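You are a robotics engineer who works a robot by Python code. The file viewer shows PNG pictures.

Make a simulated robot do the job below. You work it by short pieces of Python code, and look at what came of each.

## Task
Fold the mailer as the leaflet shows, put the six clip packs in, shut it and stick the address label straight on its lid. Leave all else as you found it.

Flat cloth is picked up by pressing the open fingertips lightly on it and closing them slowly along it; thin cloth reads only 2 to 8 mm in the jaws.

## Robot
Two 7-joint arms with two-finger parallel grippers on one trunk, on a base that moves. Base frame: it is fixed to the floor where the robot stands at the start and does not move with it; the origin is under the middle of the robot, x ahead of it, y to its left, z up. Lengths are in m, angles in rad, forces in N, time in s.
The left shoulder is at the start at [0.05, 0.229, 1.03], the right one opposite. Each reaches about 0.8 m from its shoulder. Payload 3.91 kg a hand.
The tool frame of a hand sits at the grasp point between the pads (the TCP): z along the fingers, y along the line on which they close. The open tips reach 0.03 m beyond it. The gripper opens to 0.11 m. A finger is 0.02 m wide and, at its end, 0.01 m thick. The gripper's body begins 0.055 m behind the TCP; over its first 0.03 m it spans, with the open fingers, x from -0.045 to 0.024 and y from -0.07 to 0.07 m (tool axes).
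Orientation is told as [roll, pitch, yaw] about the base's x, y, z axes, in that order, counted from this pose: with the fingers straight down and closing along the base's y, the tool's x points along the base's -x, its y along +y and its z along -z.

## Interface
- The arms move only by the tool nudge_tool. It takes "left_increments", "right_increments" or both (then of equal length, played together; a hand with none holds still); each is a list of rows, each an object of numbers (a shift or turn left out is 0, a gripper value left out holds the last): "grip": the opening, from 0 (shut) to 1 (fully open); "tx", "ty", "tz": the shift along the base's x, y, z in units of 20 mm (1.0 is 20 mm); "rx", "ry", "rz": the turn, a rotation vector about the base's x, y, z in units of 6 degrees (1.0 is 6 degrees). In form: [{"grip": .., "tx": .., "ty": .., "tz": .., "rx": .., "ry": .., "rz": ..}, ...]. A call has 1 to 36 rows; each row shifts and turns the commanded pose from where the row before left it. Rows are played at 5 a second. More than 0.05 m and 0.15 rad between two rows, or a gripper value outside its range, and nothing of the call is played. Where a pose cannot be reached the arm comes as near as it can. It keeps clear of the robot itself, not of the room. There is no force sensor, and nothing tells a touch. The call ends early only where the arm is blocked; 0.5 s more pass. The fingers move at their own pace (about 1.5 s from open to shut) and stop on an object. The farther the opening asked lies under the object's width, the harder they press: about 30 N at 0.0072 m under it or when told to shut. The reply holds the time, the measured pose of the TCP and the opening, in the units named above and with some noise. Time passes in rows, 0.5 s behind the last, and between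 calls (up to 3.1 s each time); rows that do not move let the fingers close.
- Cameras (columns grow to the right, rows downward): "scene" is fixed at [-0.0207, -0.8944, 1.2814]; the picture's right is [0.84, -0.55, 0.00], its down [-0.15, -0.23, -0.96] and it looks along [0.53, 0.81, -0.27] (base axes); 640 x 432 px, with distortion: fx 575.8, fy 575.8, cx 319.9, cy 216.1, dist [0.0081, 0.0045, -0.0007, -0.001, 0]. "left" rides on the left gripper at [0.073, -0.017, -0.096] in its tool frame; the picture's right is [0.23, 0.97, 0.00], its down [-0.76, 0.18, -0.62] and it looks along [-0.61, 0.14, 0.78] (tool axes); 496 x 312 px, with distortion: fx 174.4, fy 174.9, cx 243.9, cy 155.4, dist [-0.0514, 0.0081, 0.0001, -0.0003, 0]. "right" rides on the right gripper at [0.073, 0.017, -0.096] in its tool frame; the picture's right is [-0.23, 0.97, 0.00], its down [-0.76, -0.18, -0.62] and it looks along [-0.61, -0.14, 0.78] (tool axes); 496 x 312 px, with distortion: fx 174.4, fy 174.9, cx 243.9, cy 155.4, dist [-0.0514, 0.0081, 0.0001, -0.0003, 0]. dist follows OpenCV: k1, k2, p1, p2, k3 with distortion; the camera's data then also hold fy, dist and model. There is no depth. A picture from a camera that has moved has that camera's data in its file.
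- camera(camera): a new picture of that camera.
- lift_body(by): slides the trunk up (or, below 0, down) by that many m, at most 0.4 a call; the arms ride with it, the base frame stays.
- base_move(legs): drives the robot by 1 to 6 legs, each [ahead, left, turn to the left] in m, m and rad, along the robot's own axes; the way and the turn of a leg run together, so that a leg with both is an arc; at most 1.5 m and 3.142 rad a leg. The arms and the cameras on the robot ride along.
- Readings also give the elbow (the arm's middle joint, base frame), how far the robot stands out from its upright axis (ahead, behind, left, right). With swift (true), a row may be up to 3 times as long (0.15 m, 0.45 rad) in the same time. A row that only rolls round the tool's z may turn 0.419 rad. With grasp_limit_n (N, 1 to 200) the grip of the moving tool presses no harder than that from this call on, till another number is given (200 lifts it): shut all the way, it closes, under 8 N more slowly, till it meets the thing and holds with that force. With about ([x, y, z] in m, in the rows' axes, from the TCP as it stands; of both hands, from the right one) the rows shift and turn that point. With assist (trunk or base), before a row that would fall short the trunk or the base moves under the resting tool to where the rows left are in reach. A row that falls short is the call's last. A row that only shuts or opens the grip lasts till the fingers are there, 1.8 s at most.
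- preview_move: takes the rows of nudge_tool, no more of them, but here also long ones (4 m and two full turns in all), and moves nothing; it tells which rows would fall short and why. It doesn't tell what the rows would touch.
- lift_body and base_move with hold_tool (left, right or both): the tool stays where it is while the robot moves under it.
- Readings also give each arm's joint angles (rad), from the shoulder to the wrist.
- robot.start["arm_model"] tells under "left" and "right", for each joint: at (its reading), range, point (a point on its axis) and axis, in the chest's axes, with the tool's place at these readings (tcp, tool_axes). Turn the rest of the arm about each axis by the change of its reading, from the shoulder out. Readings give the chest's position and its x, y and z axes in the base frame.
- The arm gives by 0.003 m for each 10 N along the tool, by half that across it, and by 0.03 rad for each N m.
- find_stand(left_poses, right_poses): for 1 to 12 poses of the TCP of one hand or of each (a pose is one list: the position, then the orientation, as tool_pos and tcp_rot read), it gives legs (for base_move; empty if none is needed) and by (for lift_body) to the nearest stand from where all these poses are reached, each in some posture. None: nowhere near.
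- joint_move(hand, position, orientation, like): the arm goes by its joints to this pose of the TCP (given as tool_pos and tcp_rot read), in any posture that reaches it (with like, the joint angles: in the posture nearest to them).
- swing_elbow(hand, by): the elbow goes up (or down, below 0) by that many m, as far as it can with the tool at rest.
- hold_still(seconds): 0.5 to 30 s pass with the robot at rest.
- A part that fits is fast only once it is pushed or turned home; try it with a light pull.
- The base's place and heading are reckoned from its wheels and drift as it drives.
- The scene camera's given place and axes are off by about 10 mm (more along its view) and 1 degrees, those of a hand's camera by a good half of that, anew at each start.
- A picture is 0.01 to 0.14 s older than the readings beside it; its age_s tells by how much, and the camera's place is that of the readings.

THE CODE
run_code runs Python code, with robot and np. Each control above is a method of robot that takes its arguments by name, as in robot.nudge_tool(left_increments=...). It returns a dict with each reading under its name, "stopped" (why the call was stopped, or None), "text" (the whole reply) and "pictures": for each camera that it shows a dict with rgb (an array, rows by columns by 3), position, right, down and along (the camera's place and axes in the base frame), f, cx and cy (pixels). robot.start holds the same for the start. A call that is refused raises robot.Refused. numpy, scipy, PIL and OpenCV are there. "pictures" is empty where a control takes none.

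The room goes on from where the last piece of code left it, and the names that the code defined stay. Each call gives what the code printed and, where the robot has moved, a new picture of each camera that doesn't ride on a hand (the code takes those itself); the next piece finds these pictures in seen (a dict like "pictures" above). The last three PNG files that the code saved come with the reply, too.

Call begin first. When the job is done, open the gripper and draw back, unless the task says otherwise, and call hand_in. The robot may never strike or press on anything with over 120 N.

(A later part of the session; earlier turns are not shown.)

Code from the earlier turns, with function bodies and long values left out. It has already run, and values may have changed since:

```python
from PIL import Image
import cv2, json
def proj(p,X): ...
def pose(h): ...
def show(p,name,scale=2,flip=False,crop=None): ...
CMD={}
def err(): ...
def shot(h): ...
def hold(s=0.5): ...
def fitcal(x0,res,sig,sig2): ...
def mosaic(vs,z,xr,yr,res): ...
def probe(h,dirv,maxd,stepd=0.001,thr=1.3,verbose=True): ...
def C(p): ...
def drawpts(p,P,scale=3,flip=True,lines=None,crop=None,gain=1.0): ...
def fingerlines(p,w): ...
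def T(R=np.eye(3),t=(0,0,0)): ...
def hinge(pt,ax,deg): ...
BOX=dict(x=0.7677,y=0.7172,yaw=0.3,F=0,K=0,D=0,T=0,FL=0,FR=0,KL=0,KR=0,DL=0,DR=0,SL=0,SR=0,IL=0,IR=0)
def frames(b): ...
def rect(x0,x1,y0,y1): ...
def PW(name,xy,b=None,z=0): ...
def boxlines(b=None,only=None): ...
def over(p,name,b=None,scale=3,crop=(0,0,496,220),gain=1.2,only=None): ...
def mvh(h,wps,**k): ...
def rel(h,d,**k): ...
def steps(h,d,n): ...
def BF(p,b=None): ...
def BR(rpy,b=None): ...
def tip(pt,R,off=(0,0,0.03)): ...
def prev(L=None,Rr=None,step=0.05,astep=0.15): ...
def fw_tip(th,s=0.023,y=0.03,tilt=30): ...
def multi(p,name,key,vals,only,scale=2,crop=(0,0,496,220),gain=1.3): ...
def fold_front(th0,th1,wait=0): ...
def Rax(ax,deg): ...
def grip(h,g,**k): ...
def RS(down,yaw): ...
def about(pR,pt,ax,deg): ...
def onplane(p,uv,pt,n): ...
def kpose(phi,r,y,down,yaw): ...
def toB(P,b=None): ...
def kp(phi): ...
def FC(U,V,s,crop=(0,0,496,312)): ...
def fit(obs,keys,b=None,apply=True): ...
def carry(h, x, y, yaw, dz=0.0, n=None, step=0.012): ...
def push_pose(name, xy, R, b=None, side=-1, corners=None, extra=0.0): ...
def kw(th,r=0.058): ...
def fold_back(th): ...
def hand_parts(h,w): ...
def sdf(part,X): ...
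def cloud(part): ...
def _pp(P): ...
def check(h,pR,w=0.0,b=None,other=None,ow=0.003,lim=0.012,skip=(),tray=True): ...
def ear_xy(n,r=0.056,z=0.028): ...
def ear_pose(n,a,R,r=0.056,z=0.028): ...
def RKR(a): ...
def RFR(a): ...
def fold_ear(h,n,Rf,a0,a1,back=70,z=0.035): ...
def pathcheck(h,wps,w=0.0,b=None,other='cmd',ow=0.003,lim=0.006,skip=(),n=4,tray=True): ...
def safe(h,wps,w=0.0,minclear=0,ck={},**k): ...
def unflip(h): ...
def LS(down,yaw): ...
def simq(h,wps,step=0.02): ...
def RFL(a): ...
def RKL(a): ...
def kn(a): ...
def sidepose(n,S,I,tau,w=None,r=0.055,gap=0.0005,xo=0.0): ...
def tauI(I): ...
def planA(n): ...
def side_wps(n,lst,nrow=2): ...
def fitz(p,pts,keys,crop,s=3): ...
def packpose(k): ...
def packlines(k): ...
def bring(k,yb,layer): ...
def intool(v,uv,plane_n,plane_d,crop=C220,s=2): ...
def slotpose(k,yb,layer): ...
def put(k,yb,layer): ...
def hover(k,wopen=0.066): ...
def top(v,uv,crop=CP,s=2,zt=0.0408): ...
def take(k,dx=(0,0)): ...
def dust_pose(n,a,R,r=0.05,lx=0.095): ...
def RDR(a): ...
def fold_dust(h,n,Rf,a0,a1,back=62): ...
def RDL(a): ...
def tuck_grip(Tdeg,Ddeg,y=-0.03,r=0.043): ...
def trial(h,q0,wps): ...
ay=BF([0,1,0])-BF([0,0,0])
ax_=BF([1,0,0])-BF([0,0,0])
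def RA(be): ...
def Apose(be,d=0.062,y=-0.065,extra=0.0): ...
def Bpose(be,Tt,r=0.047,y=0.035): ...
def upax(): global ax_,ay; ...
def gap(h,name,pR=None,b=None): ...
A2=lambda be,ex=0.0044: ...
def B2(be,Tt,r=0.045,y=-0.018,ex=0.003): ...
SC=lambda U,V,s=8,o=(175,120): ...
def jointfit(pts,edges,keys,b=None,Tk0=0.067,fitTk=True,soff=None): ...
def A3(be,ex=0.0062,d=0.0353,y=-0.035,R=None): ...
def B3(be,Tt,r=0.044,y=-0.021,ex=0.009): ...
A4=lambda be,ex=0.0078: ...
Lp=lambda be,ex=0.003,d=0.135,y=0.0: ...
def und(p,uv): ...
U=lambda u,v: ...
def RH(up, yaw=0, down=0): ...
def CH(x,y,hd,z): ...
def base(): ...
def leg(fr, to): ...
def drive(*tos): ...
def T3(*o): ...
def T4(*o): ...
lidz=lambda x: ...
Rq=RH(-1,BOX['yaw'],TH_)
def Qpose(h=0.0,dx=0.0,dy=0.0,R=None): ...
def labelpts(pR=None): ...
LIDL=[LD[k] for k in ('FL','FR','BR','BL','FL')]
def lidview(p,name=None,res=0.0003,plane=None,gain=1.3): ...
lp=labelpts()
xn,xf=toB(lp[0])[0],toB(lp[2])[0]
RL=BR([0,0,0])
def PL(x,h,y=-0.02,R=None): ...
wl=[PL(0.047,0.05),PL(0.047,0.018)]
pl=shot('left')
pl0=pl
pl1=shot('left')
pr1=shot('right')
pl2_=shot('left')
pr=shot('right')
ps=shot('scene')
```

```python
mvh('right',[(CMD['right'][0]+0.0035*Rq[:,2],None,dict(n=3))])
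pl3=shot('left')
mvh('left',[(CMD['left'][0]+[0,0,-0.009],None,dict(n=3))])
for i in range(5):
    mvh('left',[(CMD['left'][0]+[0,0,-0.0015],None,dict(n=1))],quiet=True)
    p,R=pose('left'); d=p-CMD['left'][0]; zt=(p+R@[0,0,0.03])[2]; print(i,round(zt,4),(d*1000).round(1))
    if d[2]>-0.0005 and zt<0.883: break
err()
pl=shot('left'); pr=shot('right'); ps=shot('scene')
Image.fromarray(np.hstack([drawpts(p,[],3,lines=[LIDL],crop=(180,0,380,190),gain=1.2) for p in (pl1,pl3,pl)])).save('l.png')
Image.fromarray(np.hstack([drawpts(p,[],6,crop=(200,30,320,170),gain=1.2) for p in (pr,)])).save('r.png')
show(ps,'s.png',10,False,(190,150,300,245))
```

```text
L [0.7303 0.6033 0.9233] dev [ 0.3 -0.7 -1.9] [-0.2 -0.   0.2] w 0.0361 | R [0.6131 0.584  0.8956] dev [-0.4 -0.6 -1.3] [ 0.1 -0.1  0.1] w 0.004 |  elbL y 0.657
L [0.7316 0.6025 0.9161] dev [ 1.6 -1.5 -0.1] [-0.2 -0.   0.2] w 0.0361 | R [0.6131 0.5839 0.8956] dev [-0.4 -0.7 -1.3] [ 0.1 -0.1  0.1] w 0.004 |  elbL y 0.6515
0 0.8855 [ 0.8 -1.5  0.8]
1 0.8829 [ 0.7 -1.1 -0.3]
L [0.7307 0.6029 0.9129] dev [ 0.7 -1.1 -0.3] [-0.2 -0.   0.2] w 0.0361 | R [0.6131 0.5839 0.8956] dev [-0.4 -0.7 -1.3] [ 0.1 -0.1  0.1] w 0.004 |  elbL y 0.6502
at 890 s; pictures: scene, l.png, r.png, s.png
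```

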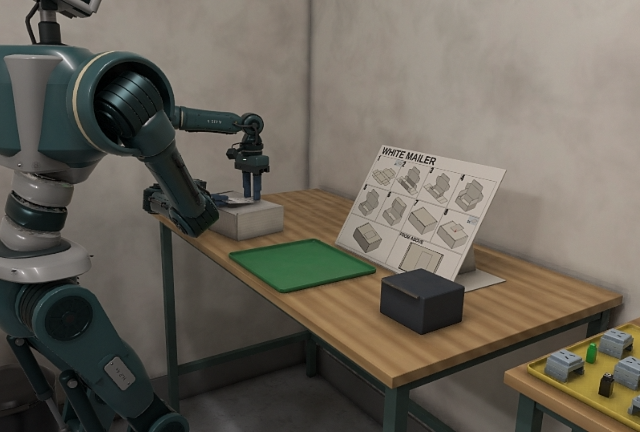

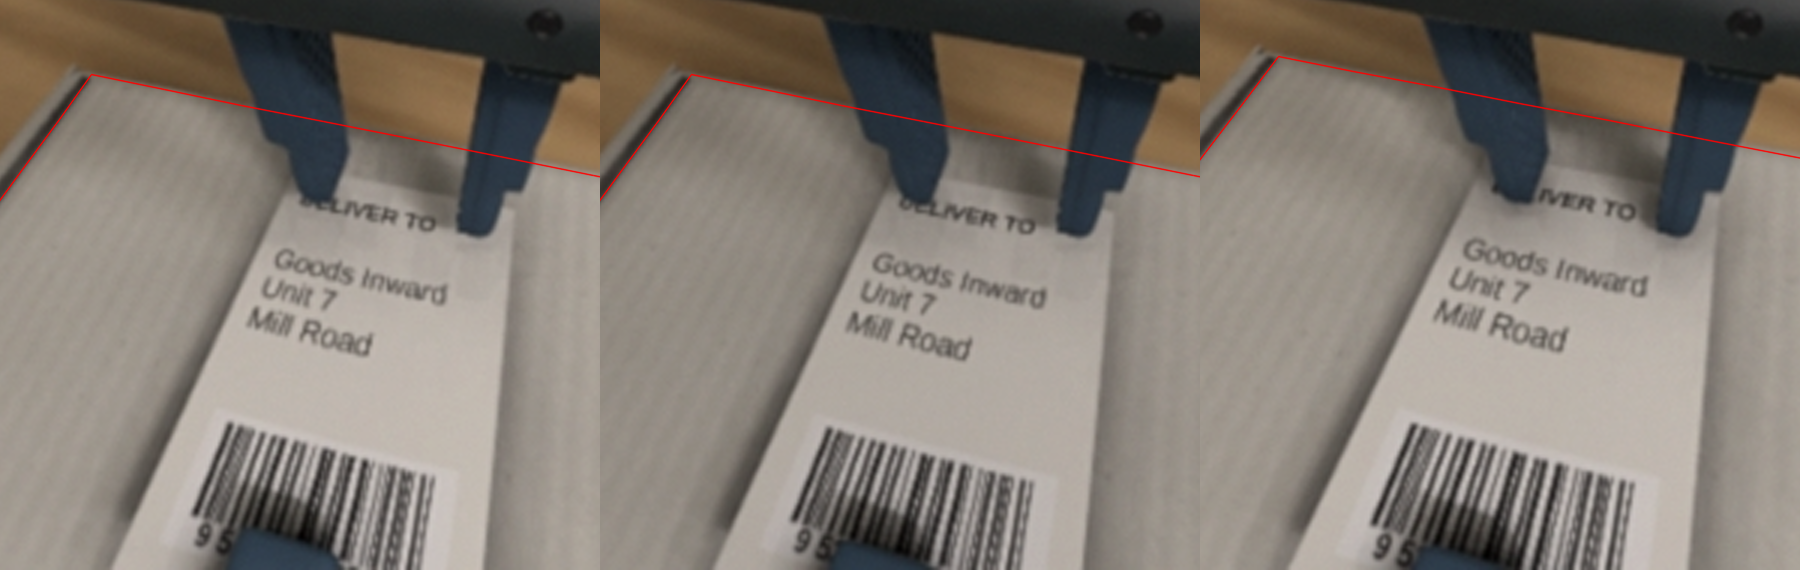

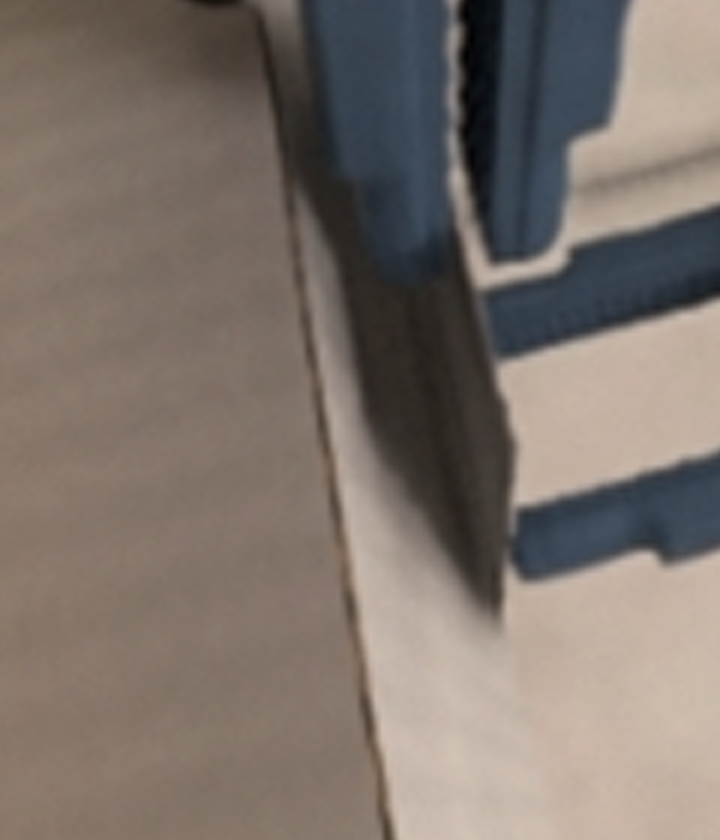

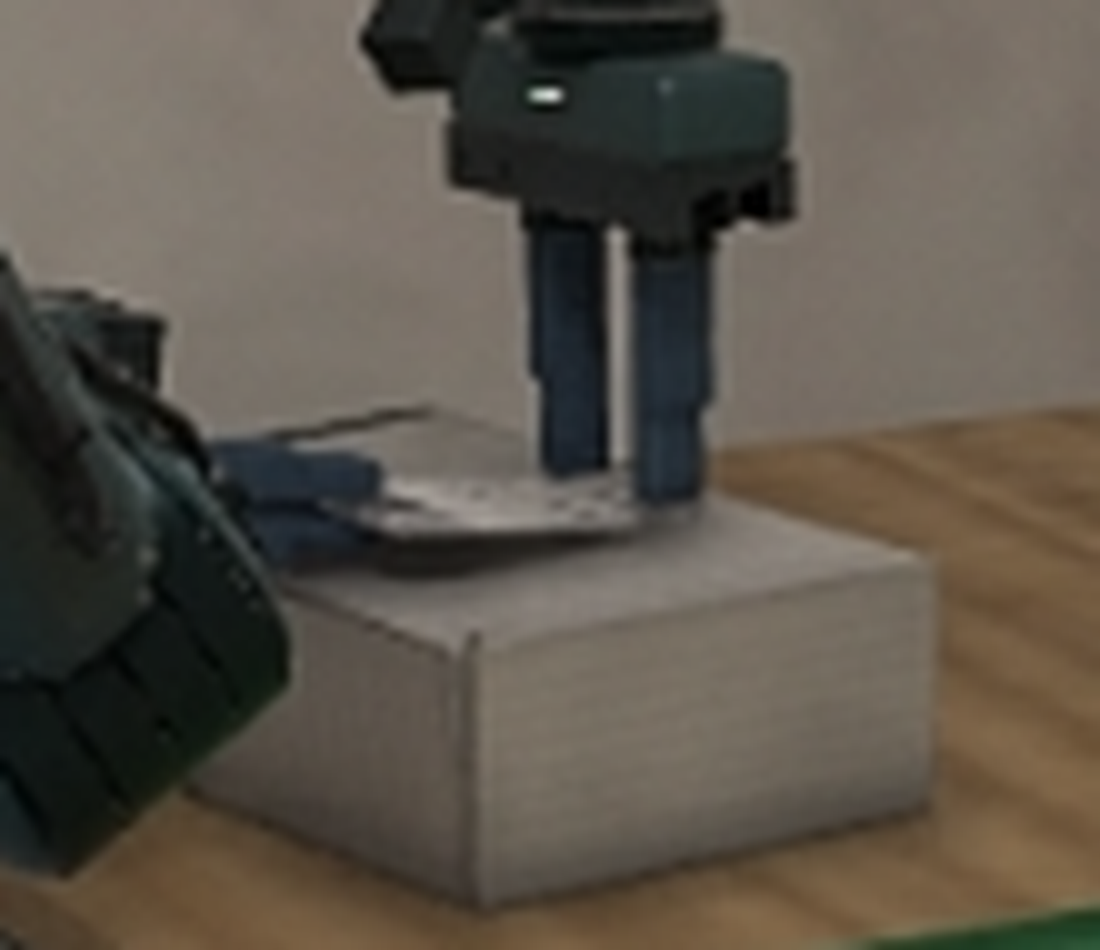

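```python
for i in range(4):
    mvh('left',[(CMD['left'][0]+[0,0,-0.0013],None,dict(n=1))],quiet=True)
    p,R=pose('left'); d=p-CMD['left'][0]; zt=(p+R@[0,0,0.03])[2]; print(i,round(zt,4),(d*1000).round(1))
    if d[2]>0.0012 and zt<0.8815: break
err()
pl4=shot('left'); pr=shot('right'); ps=shot('scene')
Image.fromarray(np.hstack([drawpts(p,[],3,lines=[LIDL],crop=(180,0,380,190),gain=1.2) for p in (pl,pl4)])).save('l.png')
Image.fromarray(np.hstack([drawpts(p,[],6,crop=(200,30,320,170),gain=1.2) for p in (pr,)])).save('r.png')
show(ps,'s.png',10,False,(190,150,300,245))
```

```text
0 0.8825 [ 0.4 -1.1  0.6]
1 0.8809 [ 0.3 -1.7  0.3]
2 0.8796 [ 0.9 -1.6  0.3]
3 0.8796 [ 1.  -1.7  1.6]
L [0.731  0.6023 0.9096] dev [ 1.  -1.7  1.6] [-0.1 -0.   0.2] w 0.0363 | R [0.6129 0.5838 0.8956] dev [-0.6 -0.8 -1.3] [ 0.1 -0.1  0.1] w 0.0041 |  elbL y 0.6484
at 893 s; pictures: scene, l.png, r.png, s.png
```

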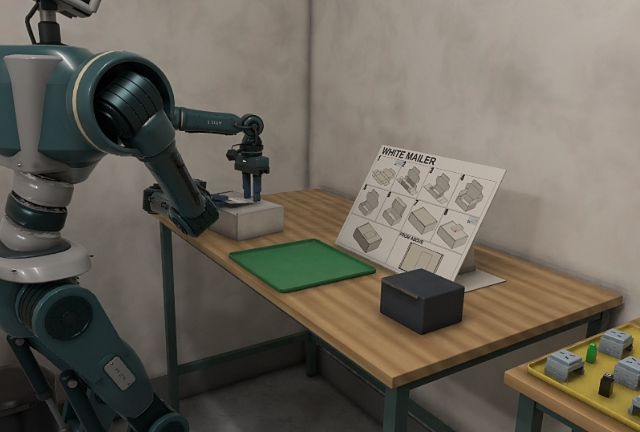

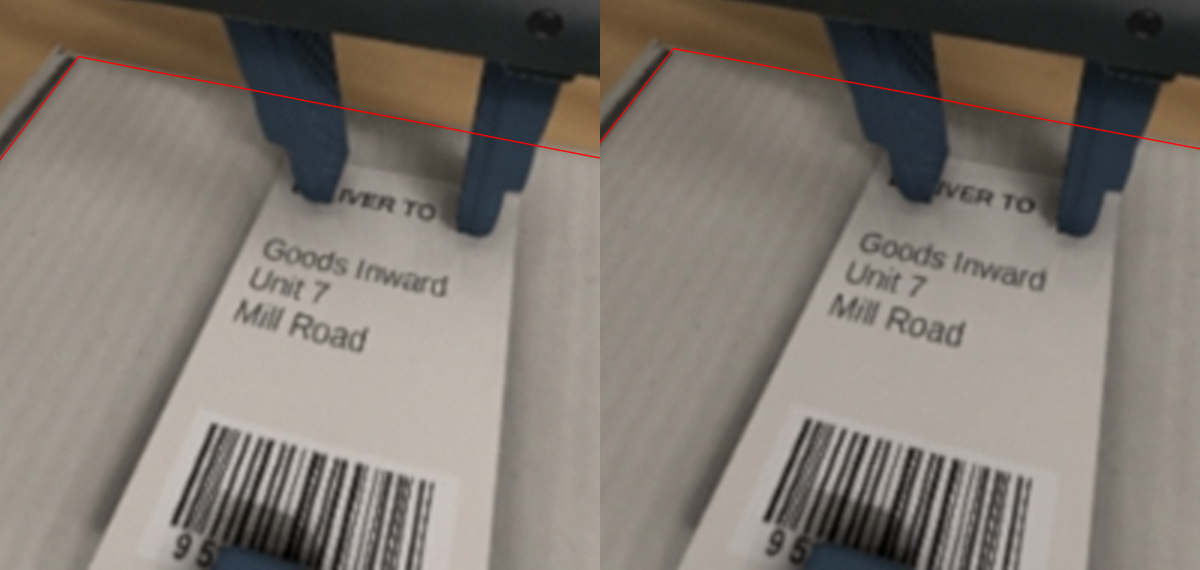

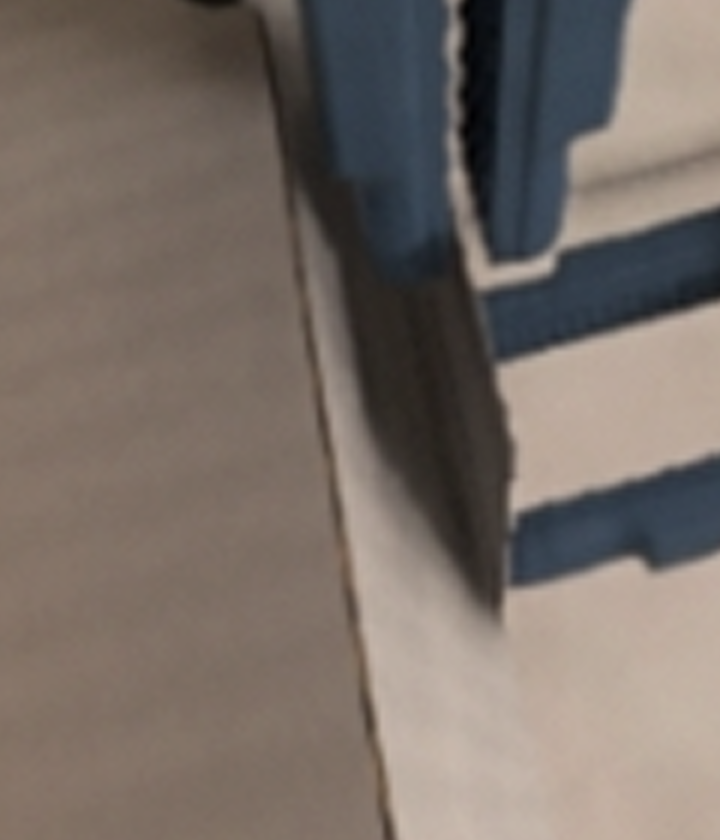

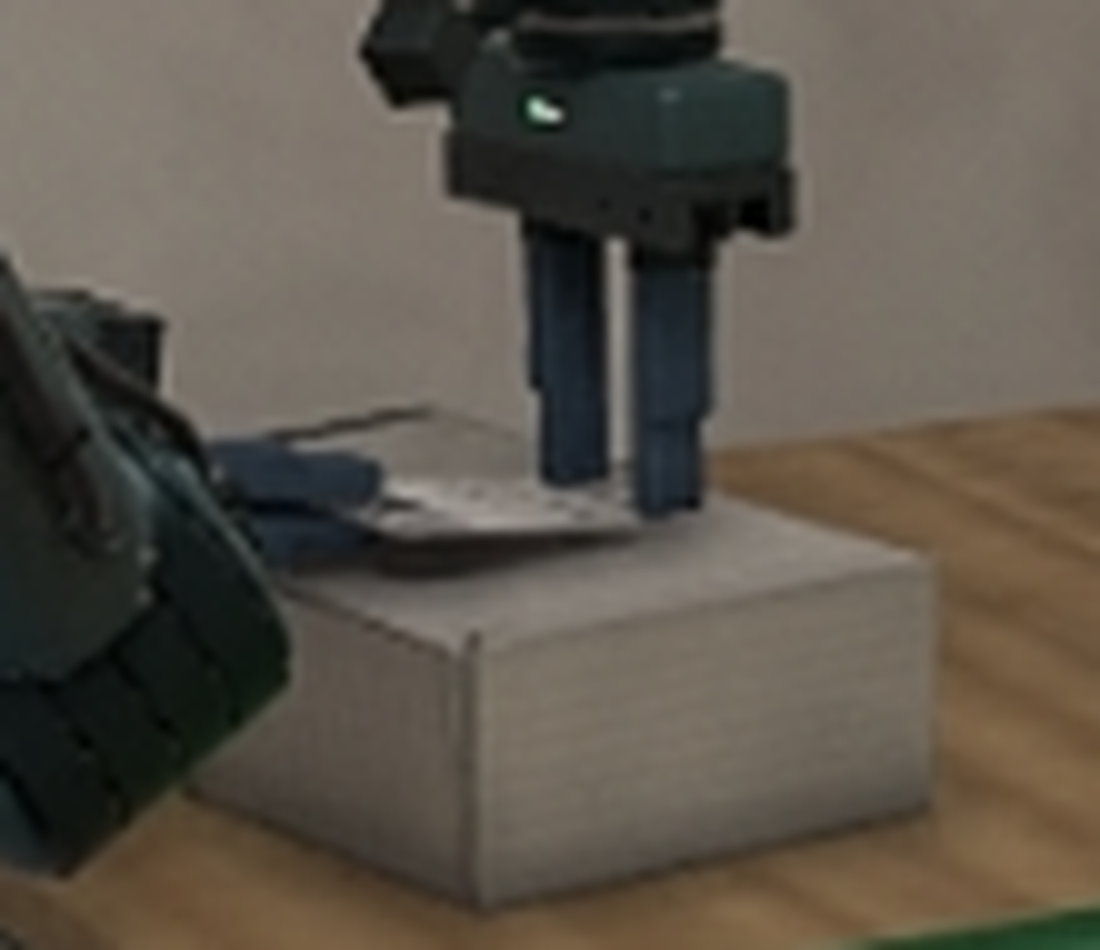

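```python
dW=-ax_+np.array([0,0,0.06])
mvh('right',[(CMD['right'][0]+0.008*dW,None,dict(n=2))])
pl5=shot('left'); pr5=shot('right')
Image.fromarray(np.hstack([drawpts(p,[],3,lines=[LIDL],crop=(180,0,380,190),gain=1.2) for p in (pl4,pl5)])).save('l.png')
Image.fromarray(np.hstack([drawpts(p,[],6,crop=(200,30,320,170),gain=1.2) for p in (pr,pr5)])).save('r.png')
```

```text
L [0.7311 0.6023 0.9094] dev [ 1.1 -1.7  1.4] [-0.2  0.1  0.2] w 0.0362 | R [0.6049 0.5823 0.8955] dev [-0.7 -1.  -1.8] [ 0.1 -0.1  0.1] w 0.0041 |  elbL y 0.6462
at 894 s; pictures: scene, l.png, r.png
```

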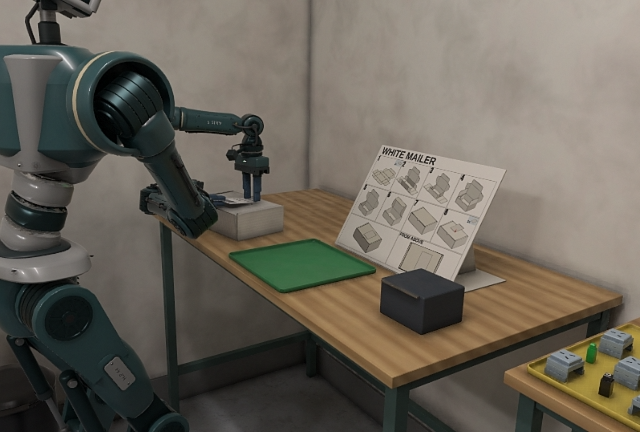

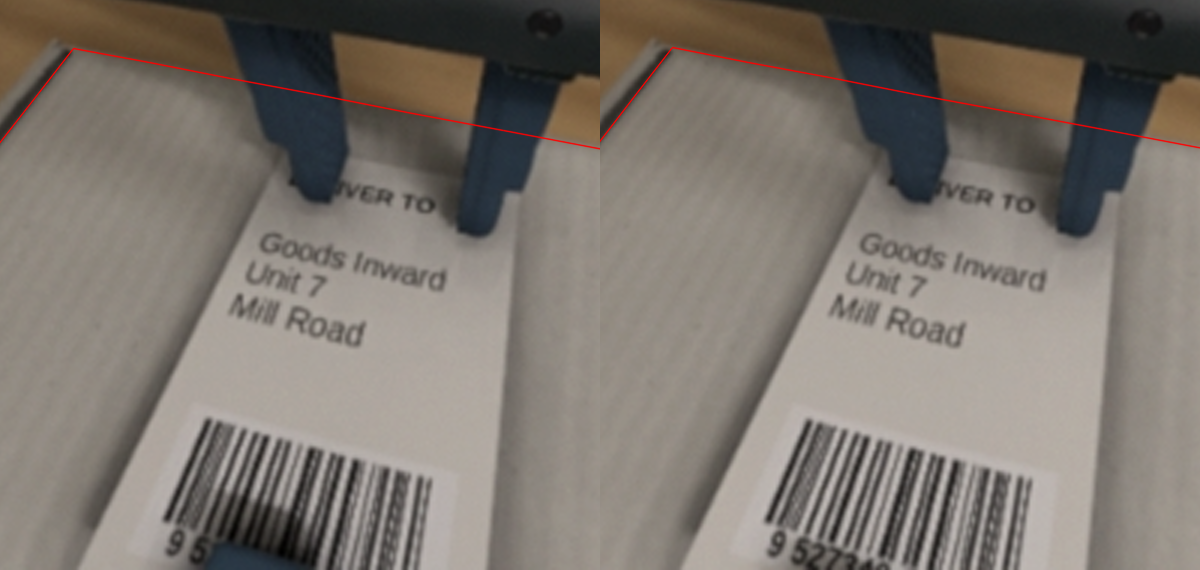

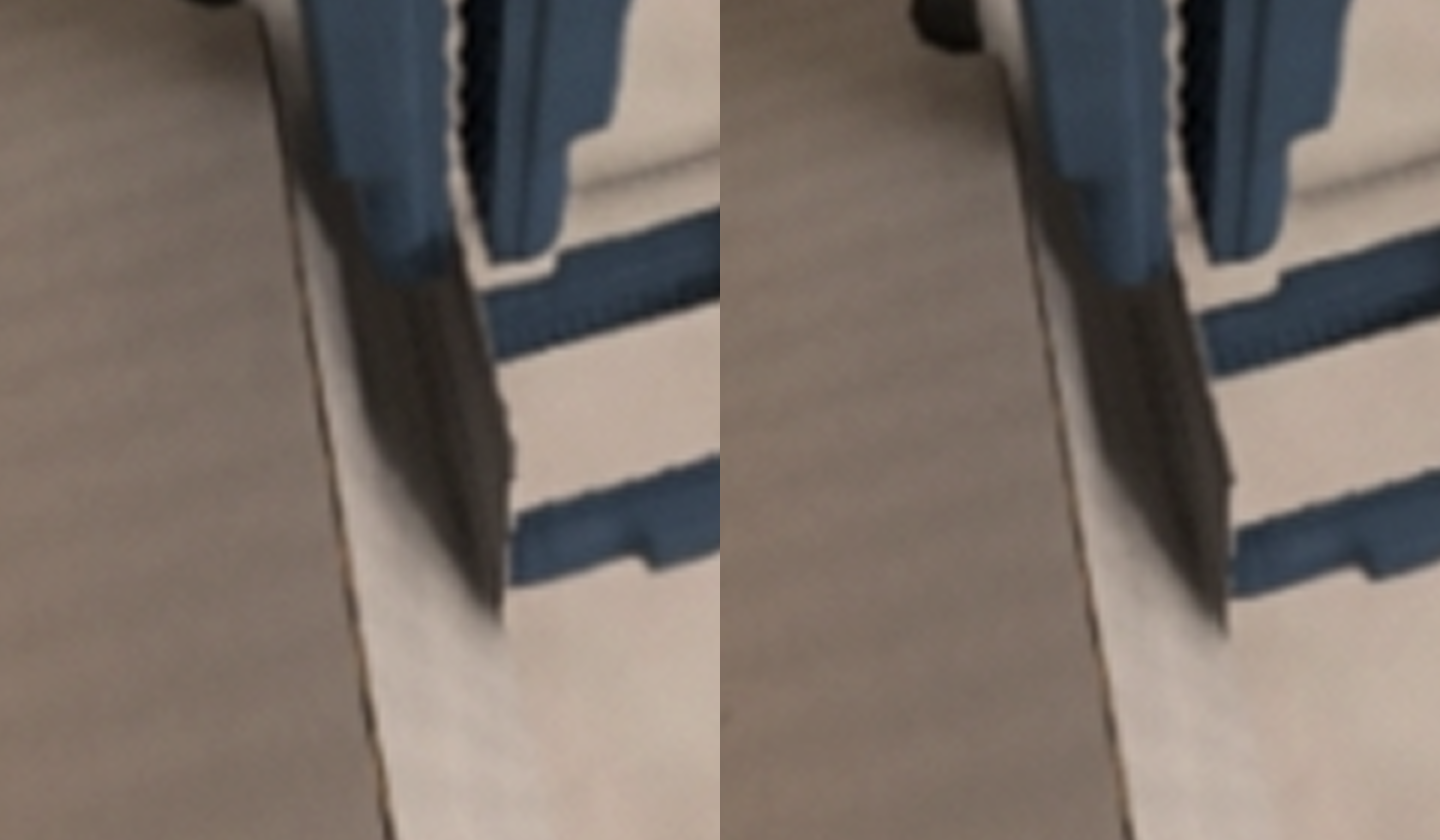

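```python
p0=CMD['right'][0]
mvh('right',[(p0+0.016*dW,None,dict(n=3)),(p0+0.03*dW+[0,0,0.006],None,dict(n=2))])
pl6=shot('left'); pr6=shot('right'); ps=shot('scene')
Image.fromarray(np.hstack([drawpts(p,[],3,lines=[LIDL],crop=(150,0,380,190),gain=1.2) for p in (pl5,pl6)])).save('l.png')
Image.fromarray(np.hstack([drawpts(p,[],6,crop=(200,10,340,150),gain=1.2) for p in (pr6,)])).save('r.png')
show(ps,'s.png',10,False,(190,150,300,245))
```

```text
L [0.7301 0.6026 0.908 ] dev [ 0.1 -1.4  0. ] [-0.2 -0.   0.2] w 0.0359 | R [0.5747 0.5781 0.9029] dev [-1.4 -0.1 -2.2] [ 0.1 -0.1  0.1] w 0.004 |  elbL y 0.6493
at 896 s; pictures: scene, l.png, r.png, s.png
```

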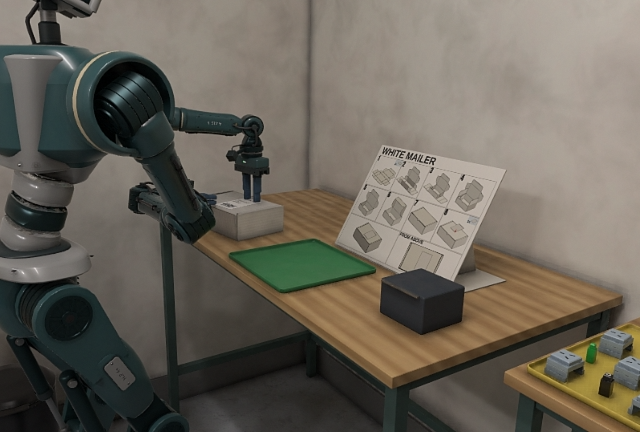

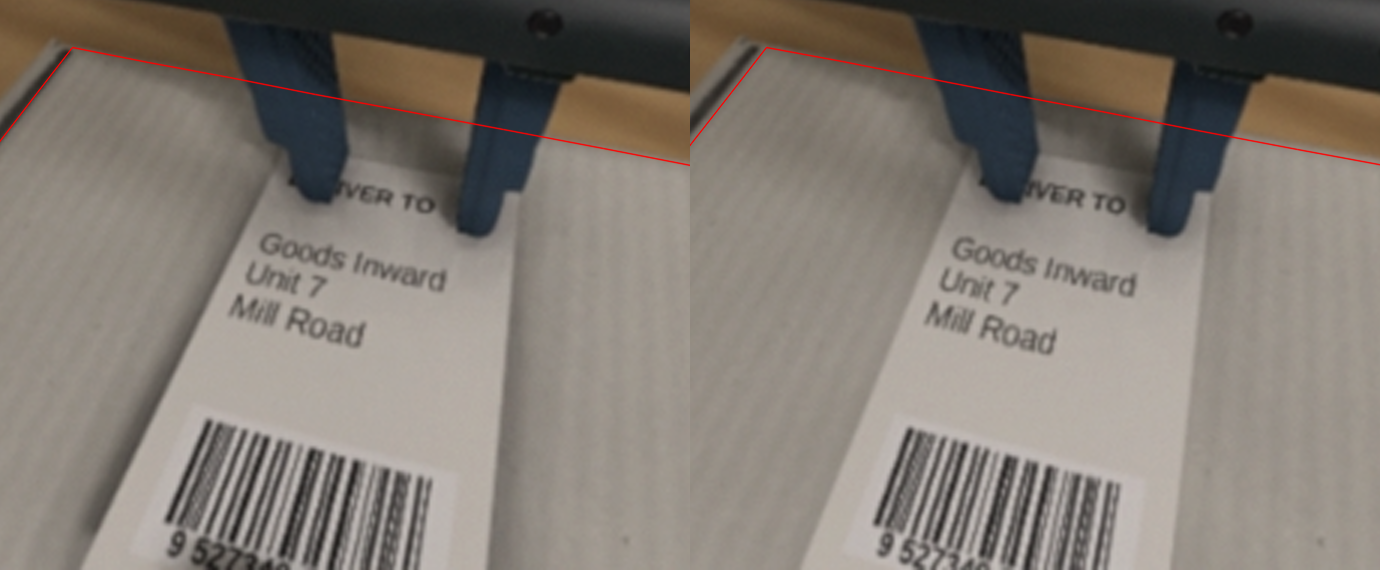

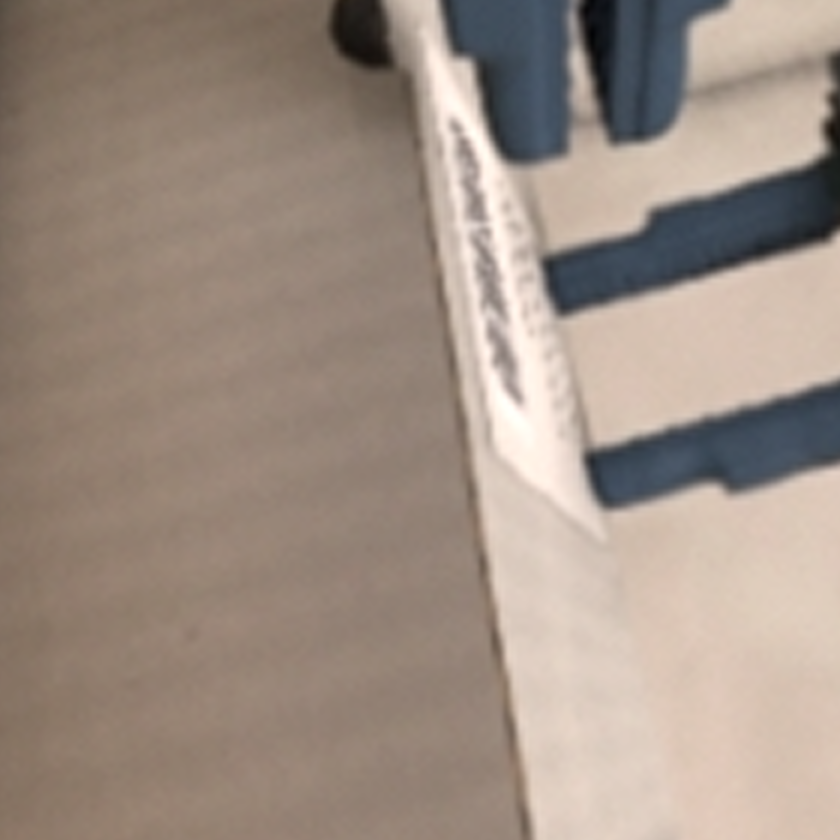

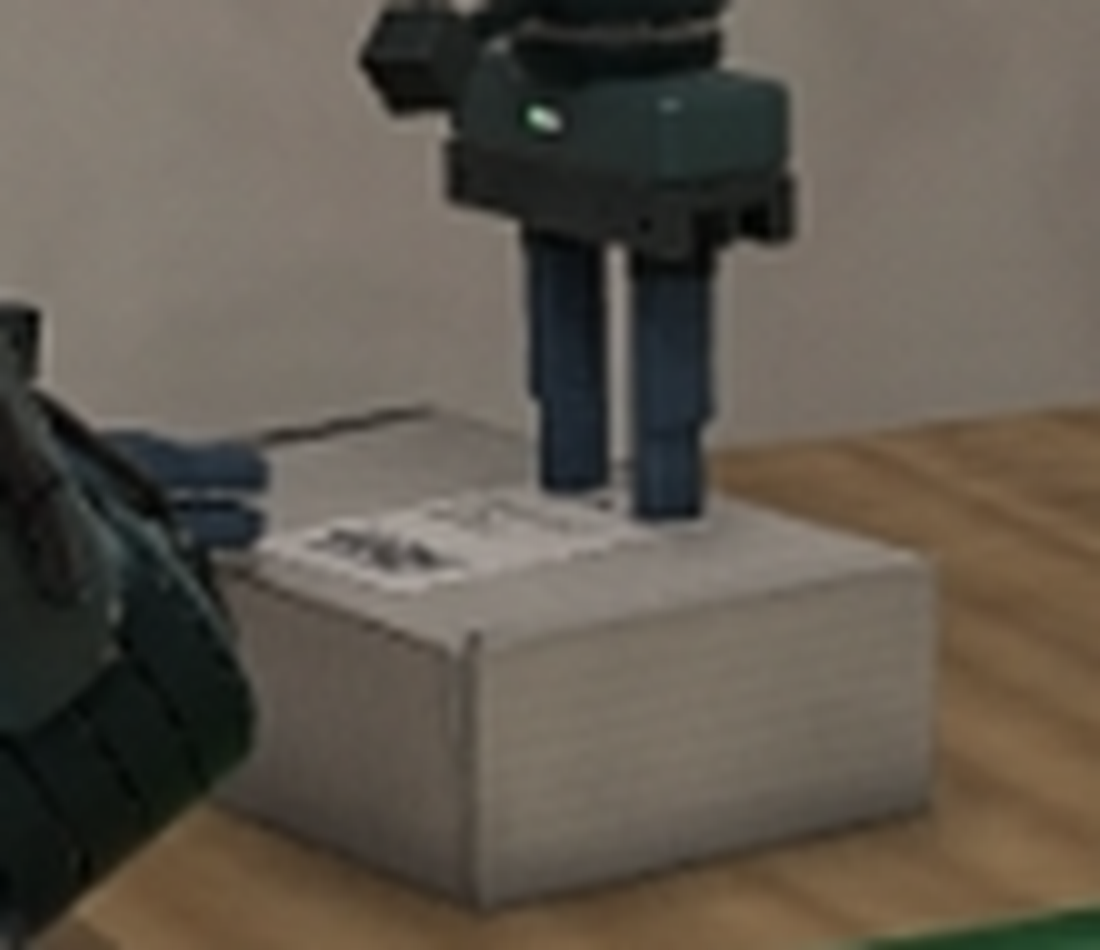

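```python
mvh('left',[(CMD['left'][0]+[0,0,0.02],None)],step=0.005)
p0=CMD['right'][0]
w=[(p0-0.03*ax_+[0,0,0.03],None),(np.array([0.56,0.42,0.97]),None),(np.array([0.58,0.28,0.98]),None)]
simq('right',w); safe('right',w,w=0.004,step=0.02)
mvh('left',[(BF([0.02,-0.02,0.19]),RL),(BF([-0.03,-0.02,0.19]),BR([0,0,0]))]); grip('left',1.0)
v1=shot('left'); lidview(v1,'v.png',plane=lambda x:lidz(x)+0.0003); show(v1,'l.png',3,True,(40,0,440,220))
```

```text
L [0.7314 0.6043 0.9287] dev [1.4 0.3 0.7] [-0.2 -0.   0.3] w 0.0359 | R [0.5748 0.5782 0.9031] dev [-1.3  0.  -2. ] [ 0.1 -0.1  0.1] w 0.004 |  elbL y 0.6562
[ 0.56 -0.14 -1.43  1.48 -0.89 -1.6  -0.12] e0 elb [0.41 0.24 0.94] wr [0.36 0.54 0.96]
[ 0.52  0.34 -1.39  2.09 -0.86 -1.67 -0.23] e0 elb [0.43 0.1  0.94] wr [0.37 0.39 1.  ]
[ 0.45  0.87 -1.33  2.41 -0.8  -1.53 -0.06] e0 elb [ 0.42 -0.05  1.01] wr [0.39 0.25 1.01]
L [0.7314 0.6045 0.9284] dev [1.4 0.5 0.4] [-0.2 -0.   0.2] w 0.0359 | R [0.5811 0.2792 0.9807] dev [ 1.1 -0.8  0.7] [ 0.1 -0.1  0.1] w 0.004 |  elbL y 0.6562
L [0.6535 0.5908 0.9916] dev [-0.6 -0.2 -1.4] [-0.2 -0.2  0.2] w 0.0359 | R [0.5809 0.2796 0.981 ] dev [ 0.9 -0.4  1. ] [ 0.1 -0.1  0.1] w 0.004 |  elbL y 0.7434
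left width 0.1097
at 904 s; pictures: scene, v.png, l.png
```

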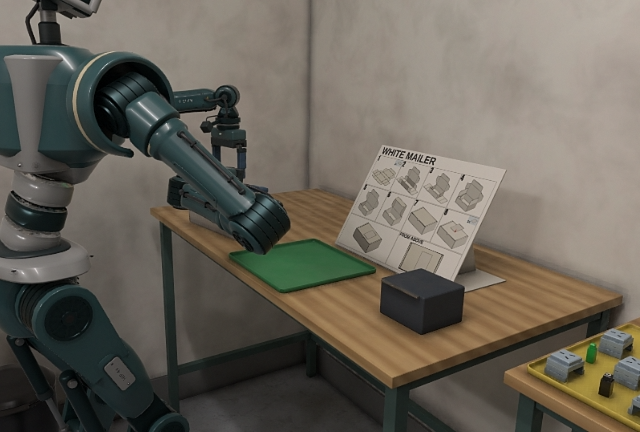

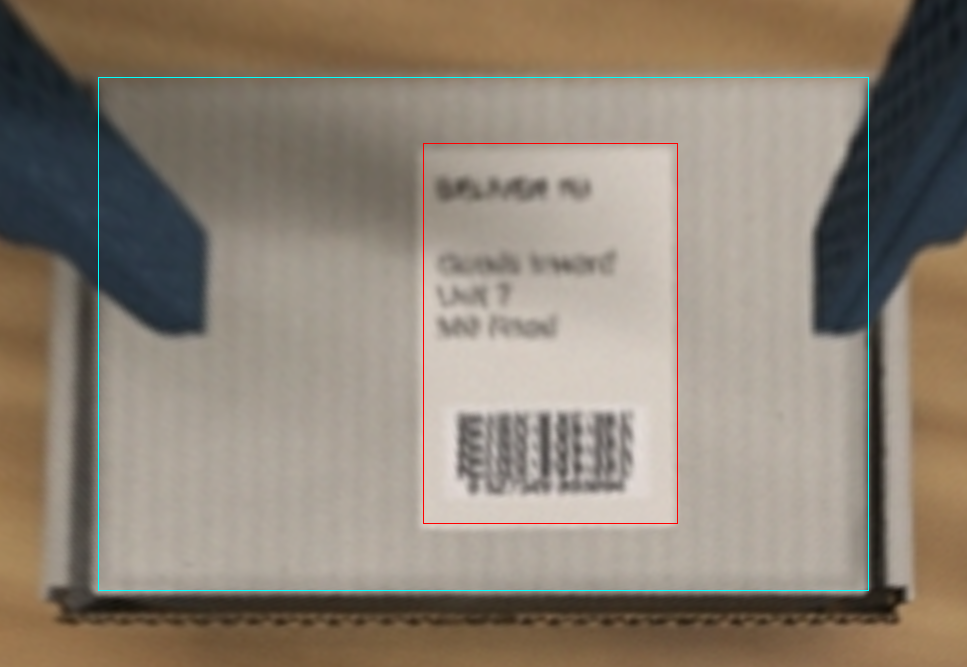

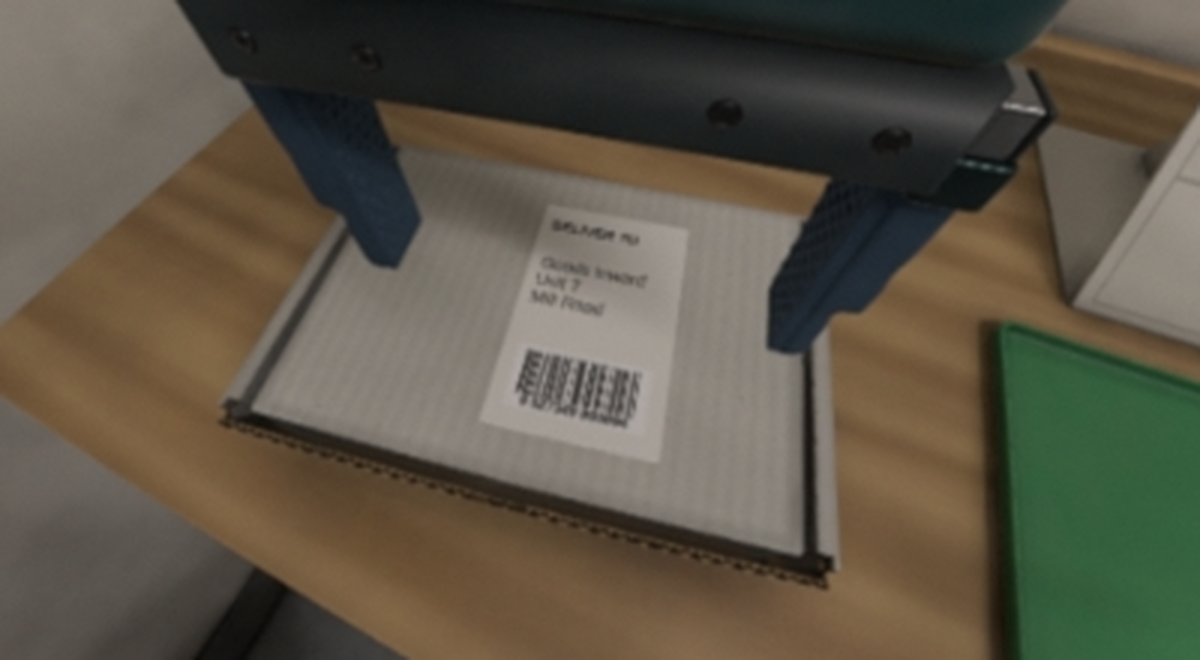

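```python
def press(x,y=-0.02,over_=0.0038,t=1.0,R=None):
    mvh('left',[PL(x,0.012,y,R)],step=0.015,quiet=True)
    mvh('left',[PL(x,0.002,y,R)],step=0.004,quiet=True)
    d0=(pose('left')[0]-CMD['left'][0])[2]
    for i in range(6):
        mvh('left',[(CMD['left'][0]+[0,0,-0.0018],None,dict(n=1))],quiet=True)
        p,Rr_=pose('left'); d=p-CMD['left'][0]; zt=(p+Rr_@[0,0,0.03])[2]
        if d[2]>over_: break
    print('press',x,y,'steps',i+1,'tip z',round(zt,4),'lid',round(lidz(x),4),'dev',(d*1000).round(1),'d0',round(d0*1000,1))
    hold(t)
    mvh('left',[PL(x,0.014,y,R)],step=0.004,quiet=True)
grip('left',0.0)
press(-0.001,t=2.0)
grip('left',0.38)
for x in (-0.044,0.043,-0.001): press(x)
mvh('left',[(BF([-0.03,-0.02,0.19]),BR([0,0,0]))]); grip('left',1.0)
v2=shot('left'); lidview(v2,'v.png',plane=lambda x:lidz(x)+0.0003); show(v2,'l.png',3,True,(40,0,440,220))
```

```text
left width 0.0
press -0.001 -0.02 steps 3 tip z 0.876 lid 0.8751 dev [0.8 0.4 4.3] d0 0.2
left width 0.0415
press -0.044 -0.02 steps 3 tip z 0.875 lid 0.8732 dev [ 1.6 -1.5  5.2] d0 2.3
press 0.043 -0.02 steps 4 tip z 0.8769 lid 0.877 dev [ 1.9 -2.2  5.1] d0 0.6
press -0.001 -0.02 steps 3 tip z 0.8761 lid 0.8751 dev [ 0.6 -1.1  4.4] d0 0.6
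L [0.6527 0.5892 0.9939] dev [-1.4 -1.8  0.9] [-0.2 -0.1  0.2] w 0.0415 | R [0.5813 0.2797 0.9802] dev [ 1.3 -0.3  0.2] [ 0.1 -0.1  0.1] w 0.004 |  elbL y 0.7441
left width 0.1097
at 940 s; pictures: scene, v.png, l.png
```

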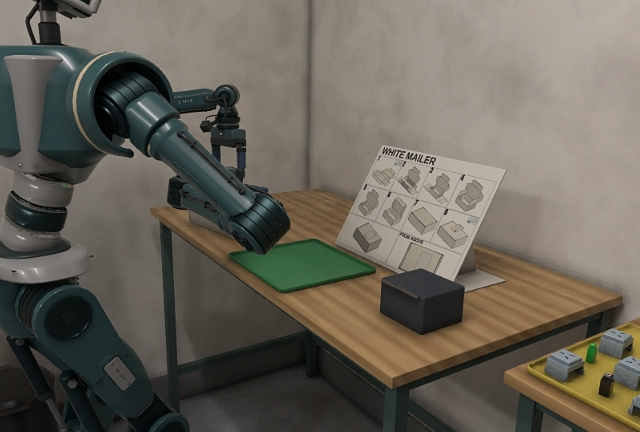

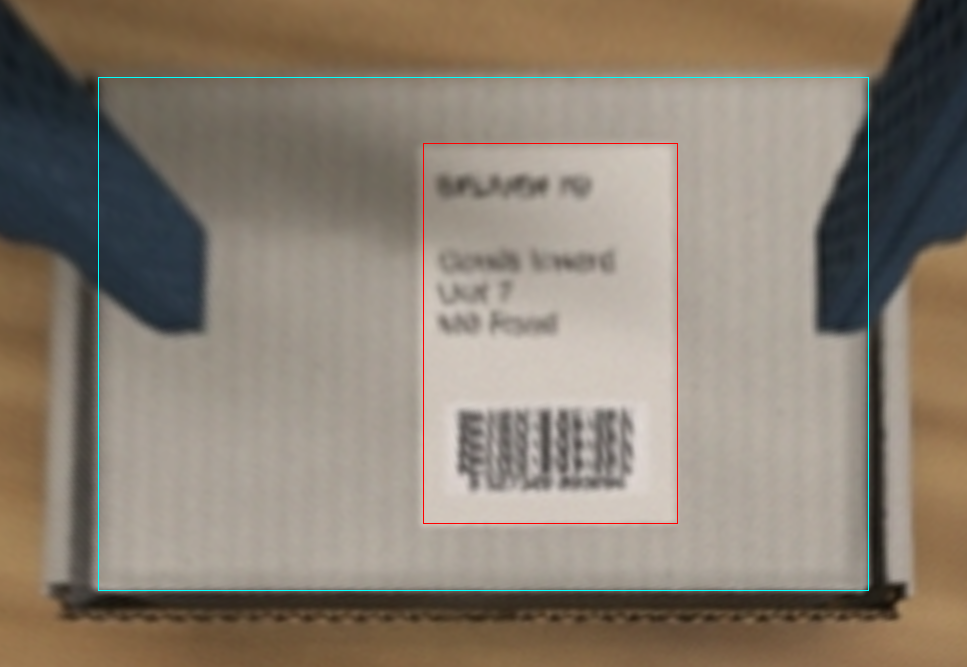

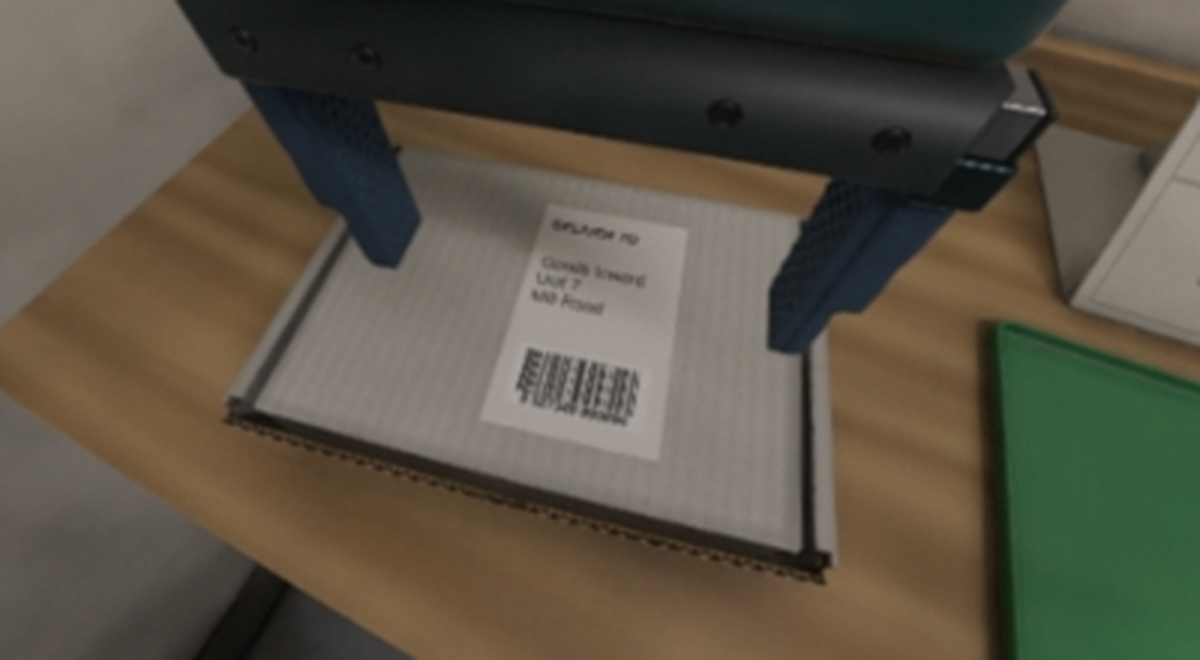

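```python
grip('left',0.0)
mvh('left',[PL(-0.005,0.012)],step=0.015,quiet=True); mvh('left',[PL(-0.005,0.002)],step=0.004,quiet=True)
t0=shot('left')
for i in range(4):
    mvh('left',[(CMD['left'][0]+[0,0,-0.001],None,dict(n=1))],quiet=True)
    p,R=pose('left'); d=p-CMD['left'][0]; zt=(p+R@[0,0,0.03])[2]; print(i,round(zt,4),(d*1000).round(1))
    if d[2]>0.0015 and zt<0.8768: break
t1=shot('left')
mvh('left',[(CMD['left'][0]+0.005*ax_+[0,0,0.0002],None,dict(n=3))])
t2=shot('left')
mvh('left',[(CMD['left'][0]+[0,0,0.014],None)],step=0.004,quiet=True)
mvh('left',[(BF([-0.03,-0.02,0.19]),BR([0,0,0]))]); grip('left',1.0)
v3=shot('left'); lidview(v3,'v.png',plane=lambda x:lidz(x)+0.0003)
Image.fromarray(np.hstack([drawpts(p,[],3,crop=(120,0,380,190),gain=1.2) for p in (t1,t2)])).save('l.png')
```

```text
left width 0.0
0 0.8775 [ 1.4 -0.7  1.6]
1 0.877 [ 0.8 -1.4  2.1]
2 0.8768 [ 0.8 -1.4  2.9]
3 0.8767 [ 0.9 -1.4  3.8]
L [0.6833 0.5939 0.9069] dev [-0.4 -2.2  3.8] [-0.1 -0.1  0.2] w 0.0 | R [0.5796 0.2798 0.9807] dev [-0.4 -0.2  0.7] [ 0.1 -0.2  0.1] w 0.004 |  elbL y 0.7101
L [0.6546 0.5885 0.994 ] dev [ 0.5 -2.5  1. ] [-0.2 -0.1  0.2] w 0.0 | R [0.5813 0.2801 0.9819] dev [1.3 0.1 1.9] [ 0.1 -0.1  0.1] w 0.004 |  elbL y 0.7443
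left width 0.1101
at 953 s; pictures: scene, v.png, l.png
```

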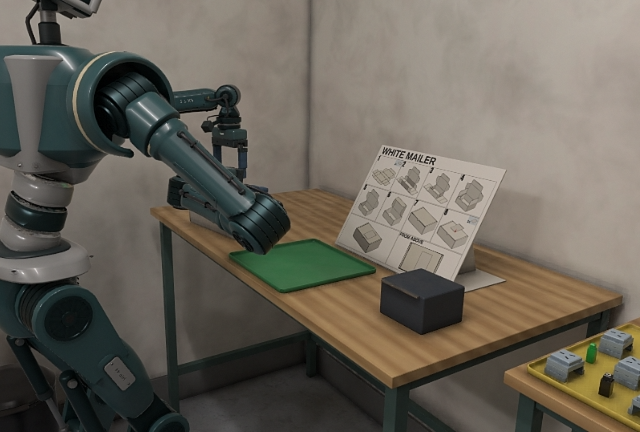

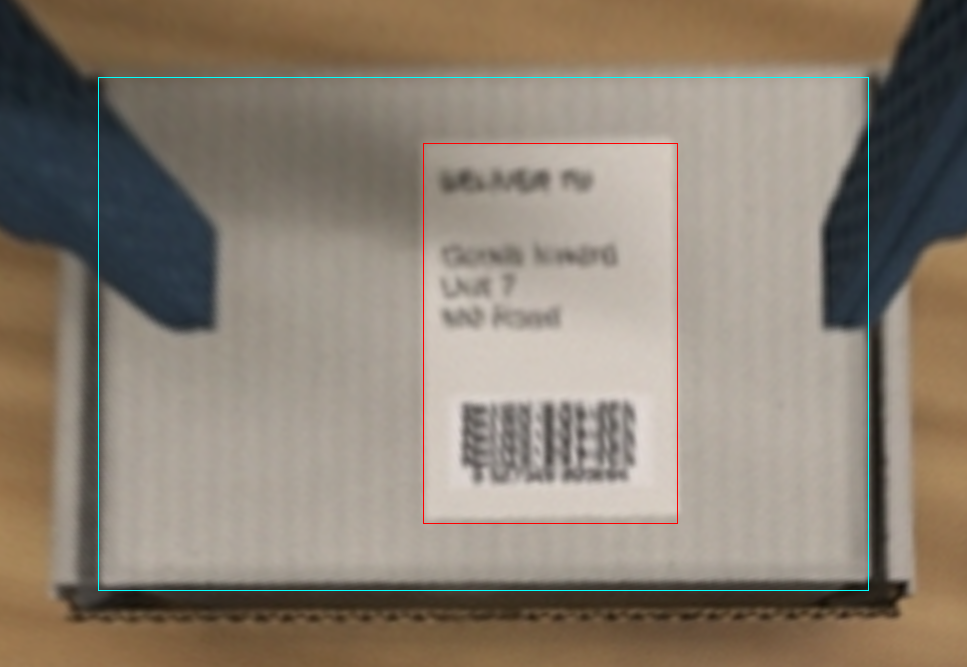

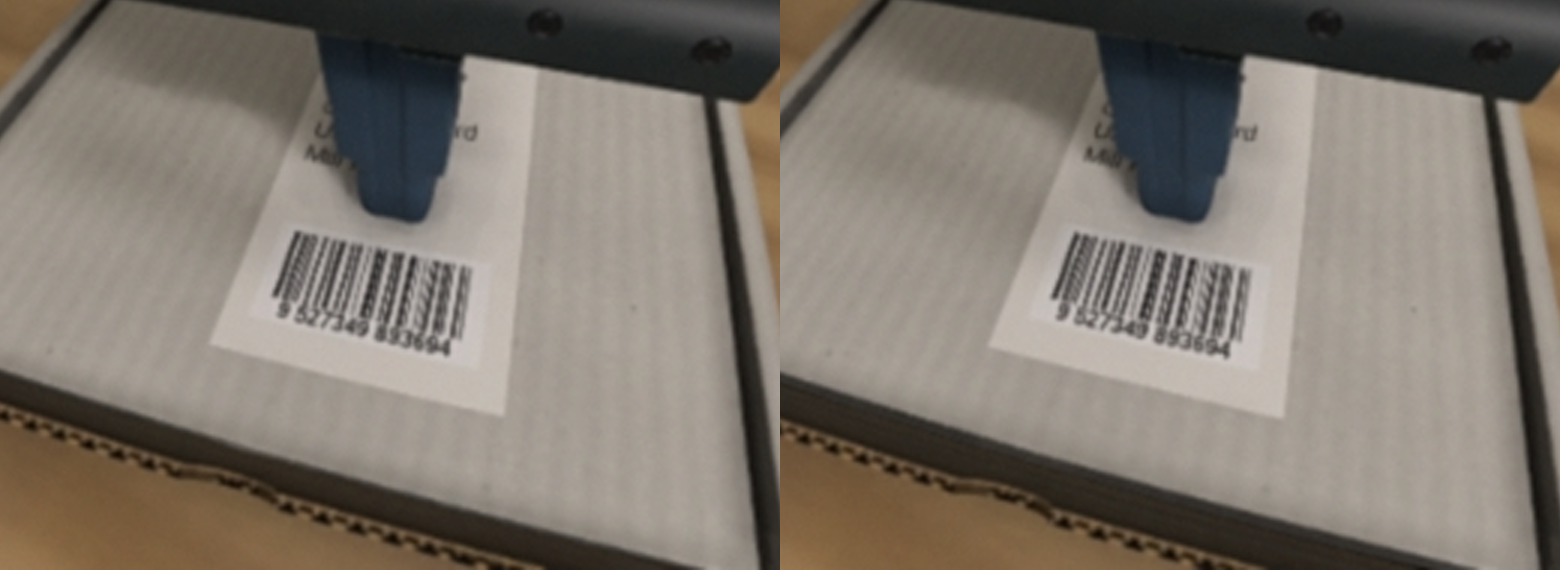

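```python
grip('left',0.0); grip('right',0.0)
Rw=RH(-1,BOX['yaw']+5,15)
def PWall(x,y=0.03,z=0.8635):
    P=BF([x,y,0]); P[2]=z; return tip(P,Rw)
w=[(np.array([0.55,0.42,0.96]),Rw),(PWall(-0.115)[0]+[0,0,0.04],Rw),PWall(-0.105),PWall(-0.095)]
simq('right',w+[PWall(-0.08)]); prev(Rr=w+[PWall(-0.08)])
Lh=PL(-0.015,0.0,0.04)
print(pathcheck('right',w,lim=0.03,other=Lh), check('right',PWall(-0.08),other=Lh,lim=0.03))
```

```text
left width 0.0
right width 0.0
[ 0.52  0.38 -1.39  2.16 -0.71 -1.64 -0.26] e0 elb [0.44 0.09 0.95] wr [0.37 0.37 1.01]
[ 0.58 -0.25 -1.44  1.33 -0.76 -1.51 -0.1 ] e0 elb [0.4  0.27 0.95] wr [0.36 0.57 0.96]
[ 0.57 -0.26 -1.46  1.19 -0.78 -1.43  0.01] e0 elb [0.39 0.28 0.95] wr [0.37 0.57 0.92]
[ 0.58 -0.26 -1.45  1.17 -0.77 -1.4   0.02] e0 elb [0.4  0.28 0.96] wr [0.38 0.58 0.92]
[ 0.6  -0.26 -1.43  1.13 -0.76 -1.37  0.02] e0 elb [0.4  0.28 0.96] wr [0.39 0.58 0.92]
every row is in reach
[] {'f1t-F': -4, 'f2t-F': -6, 'f2t-T': -1}
at 955 s; pictures: scene
```

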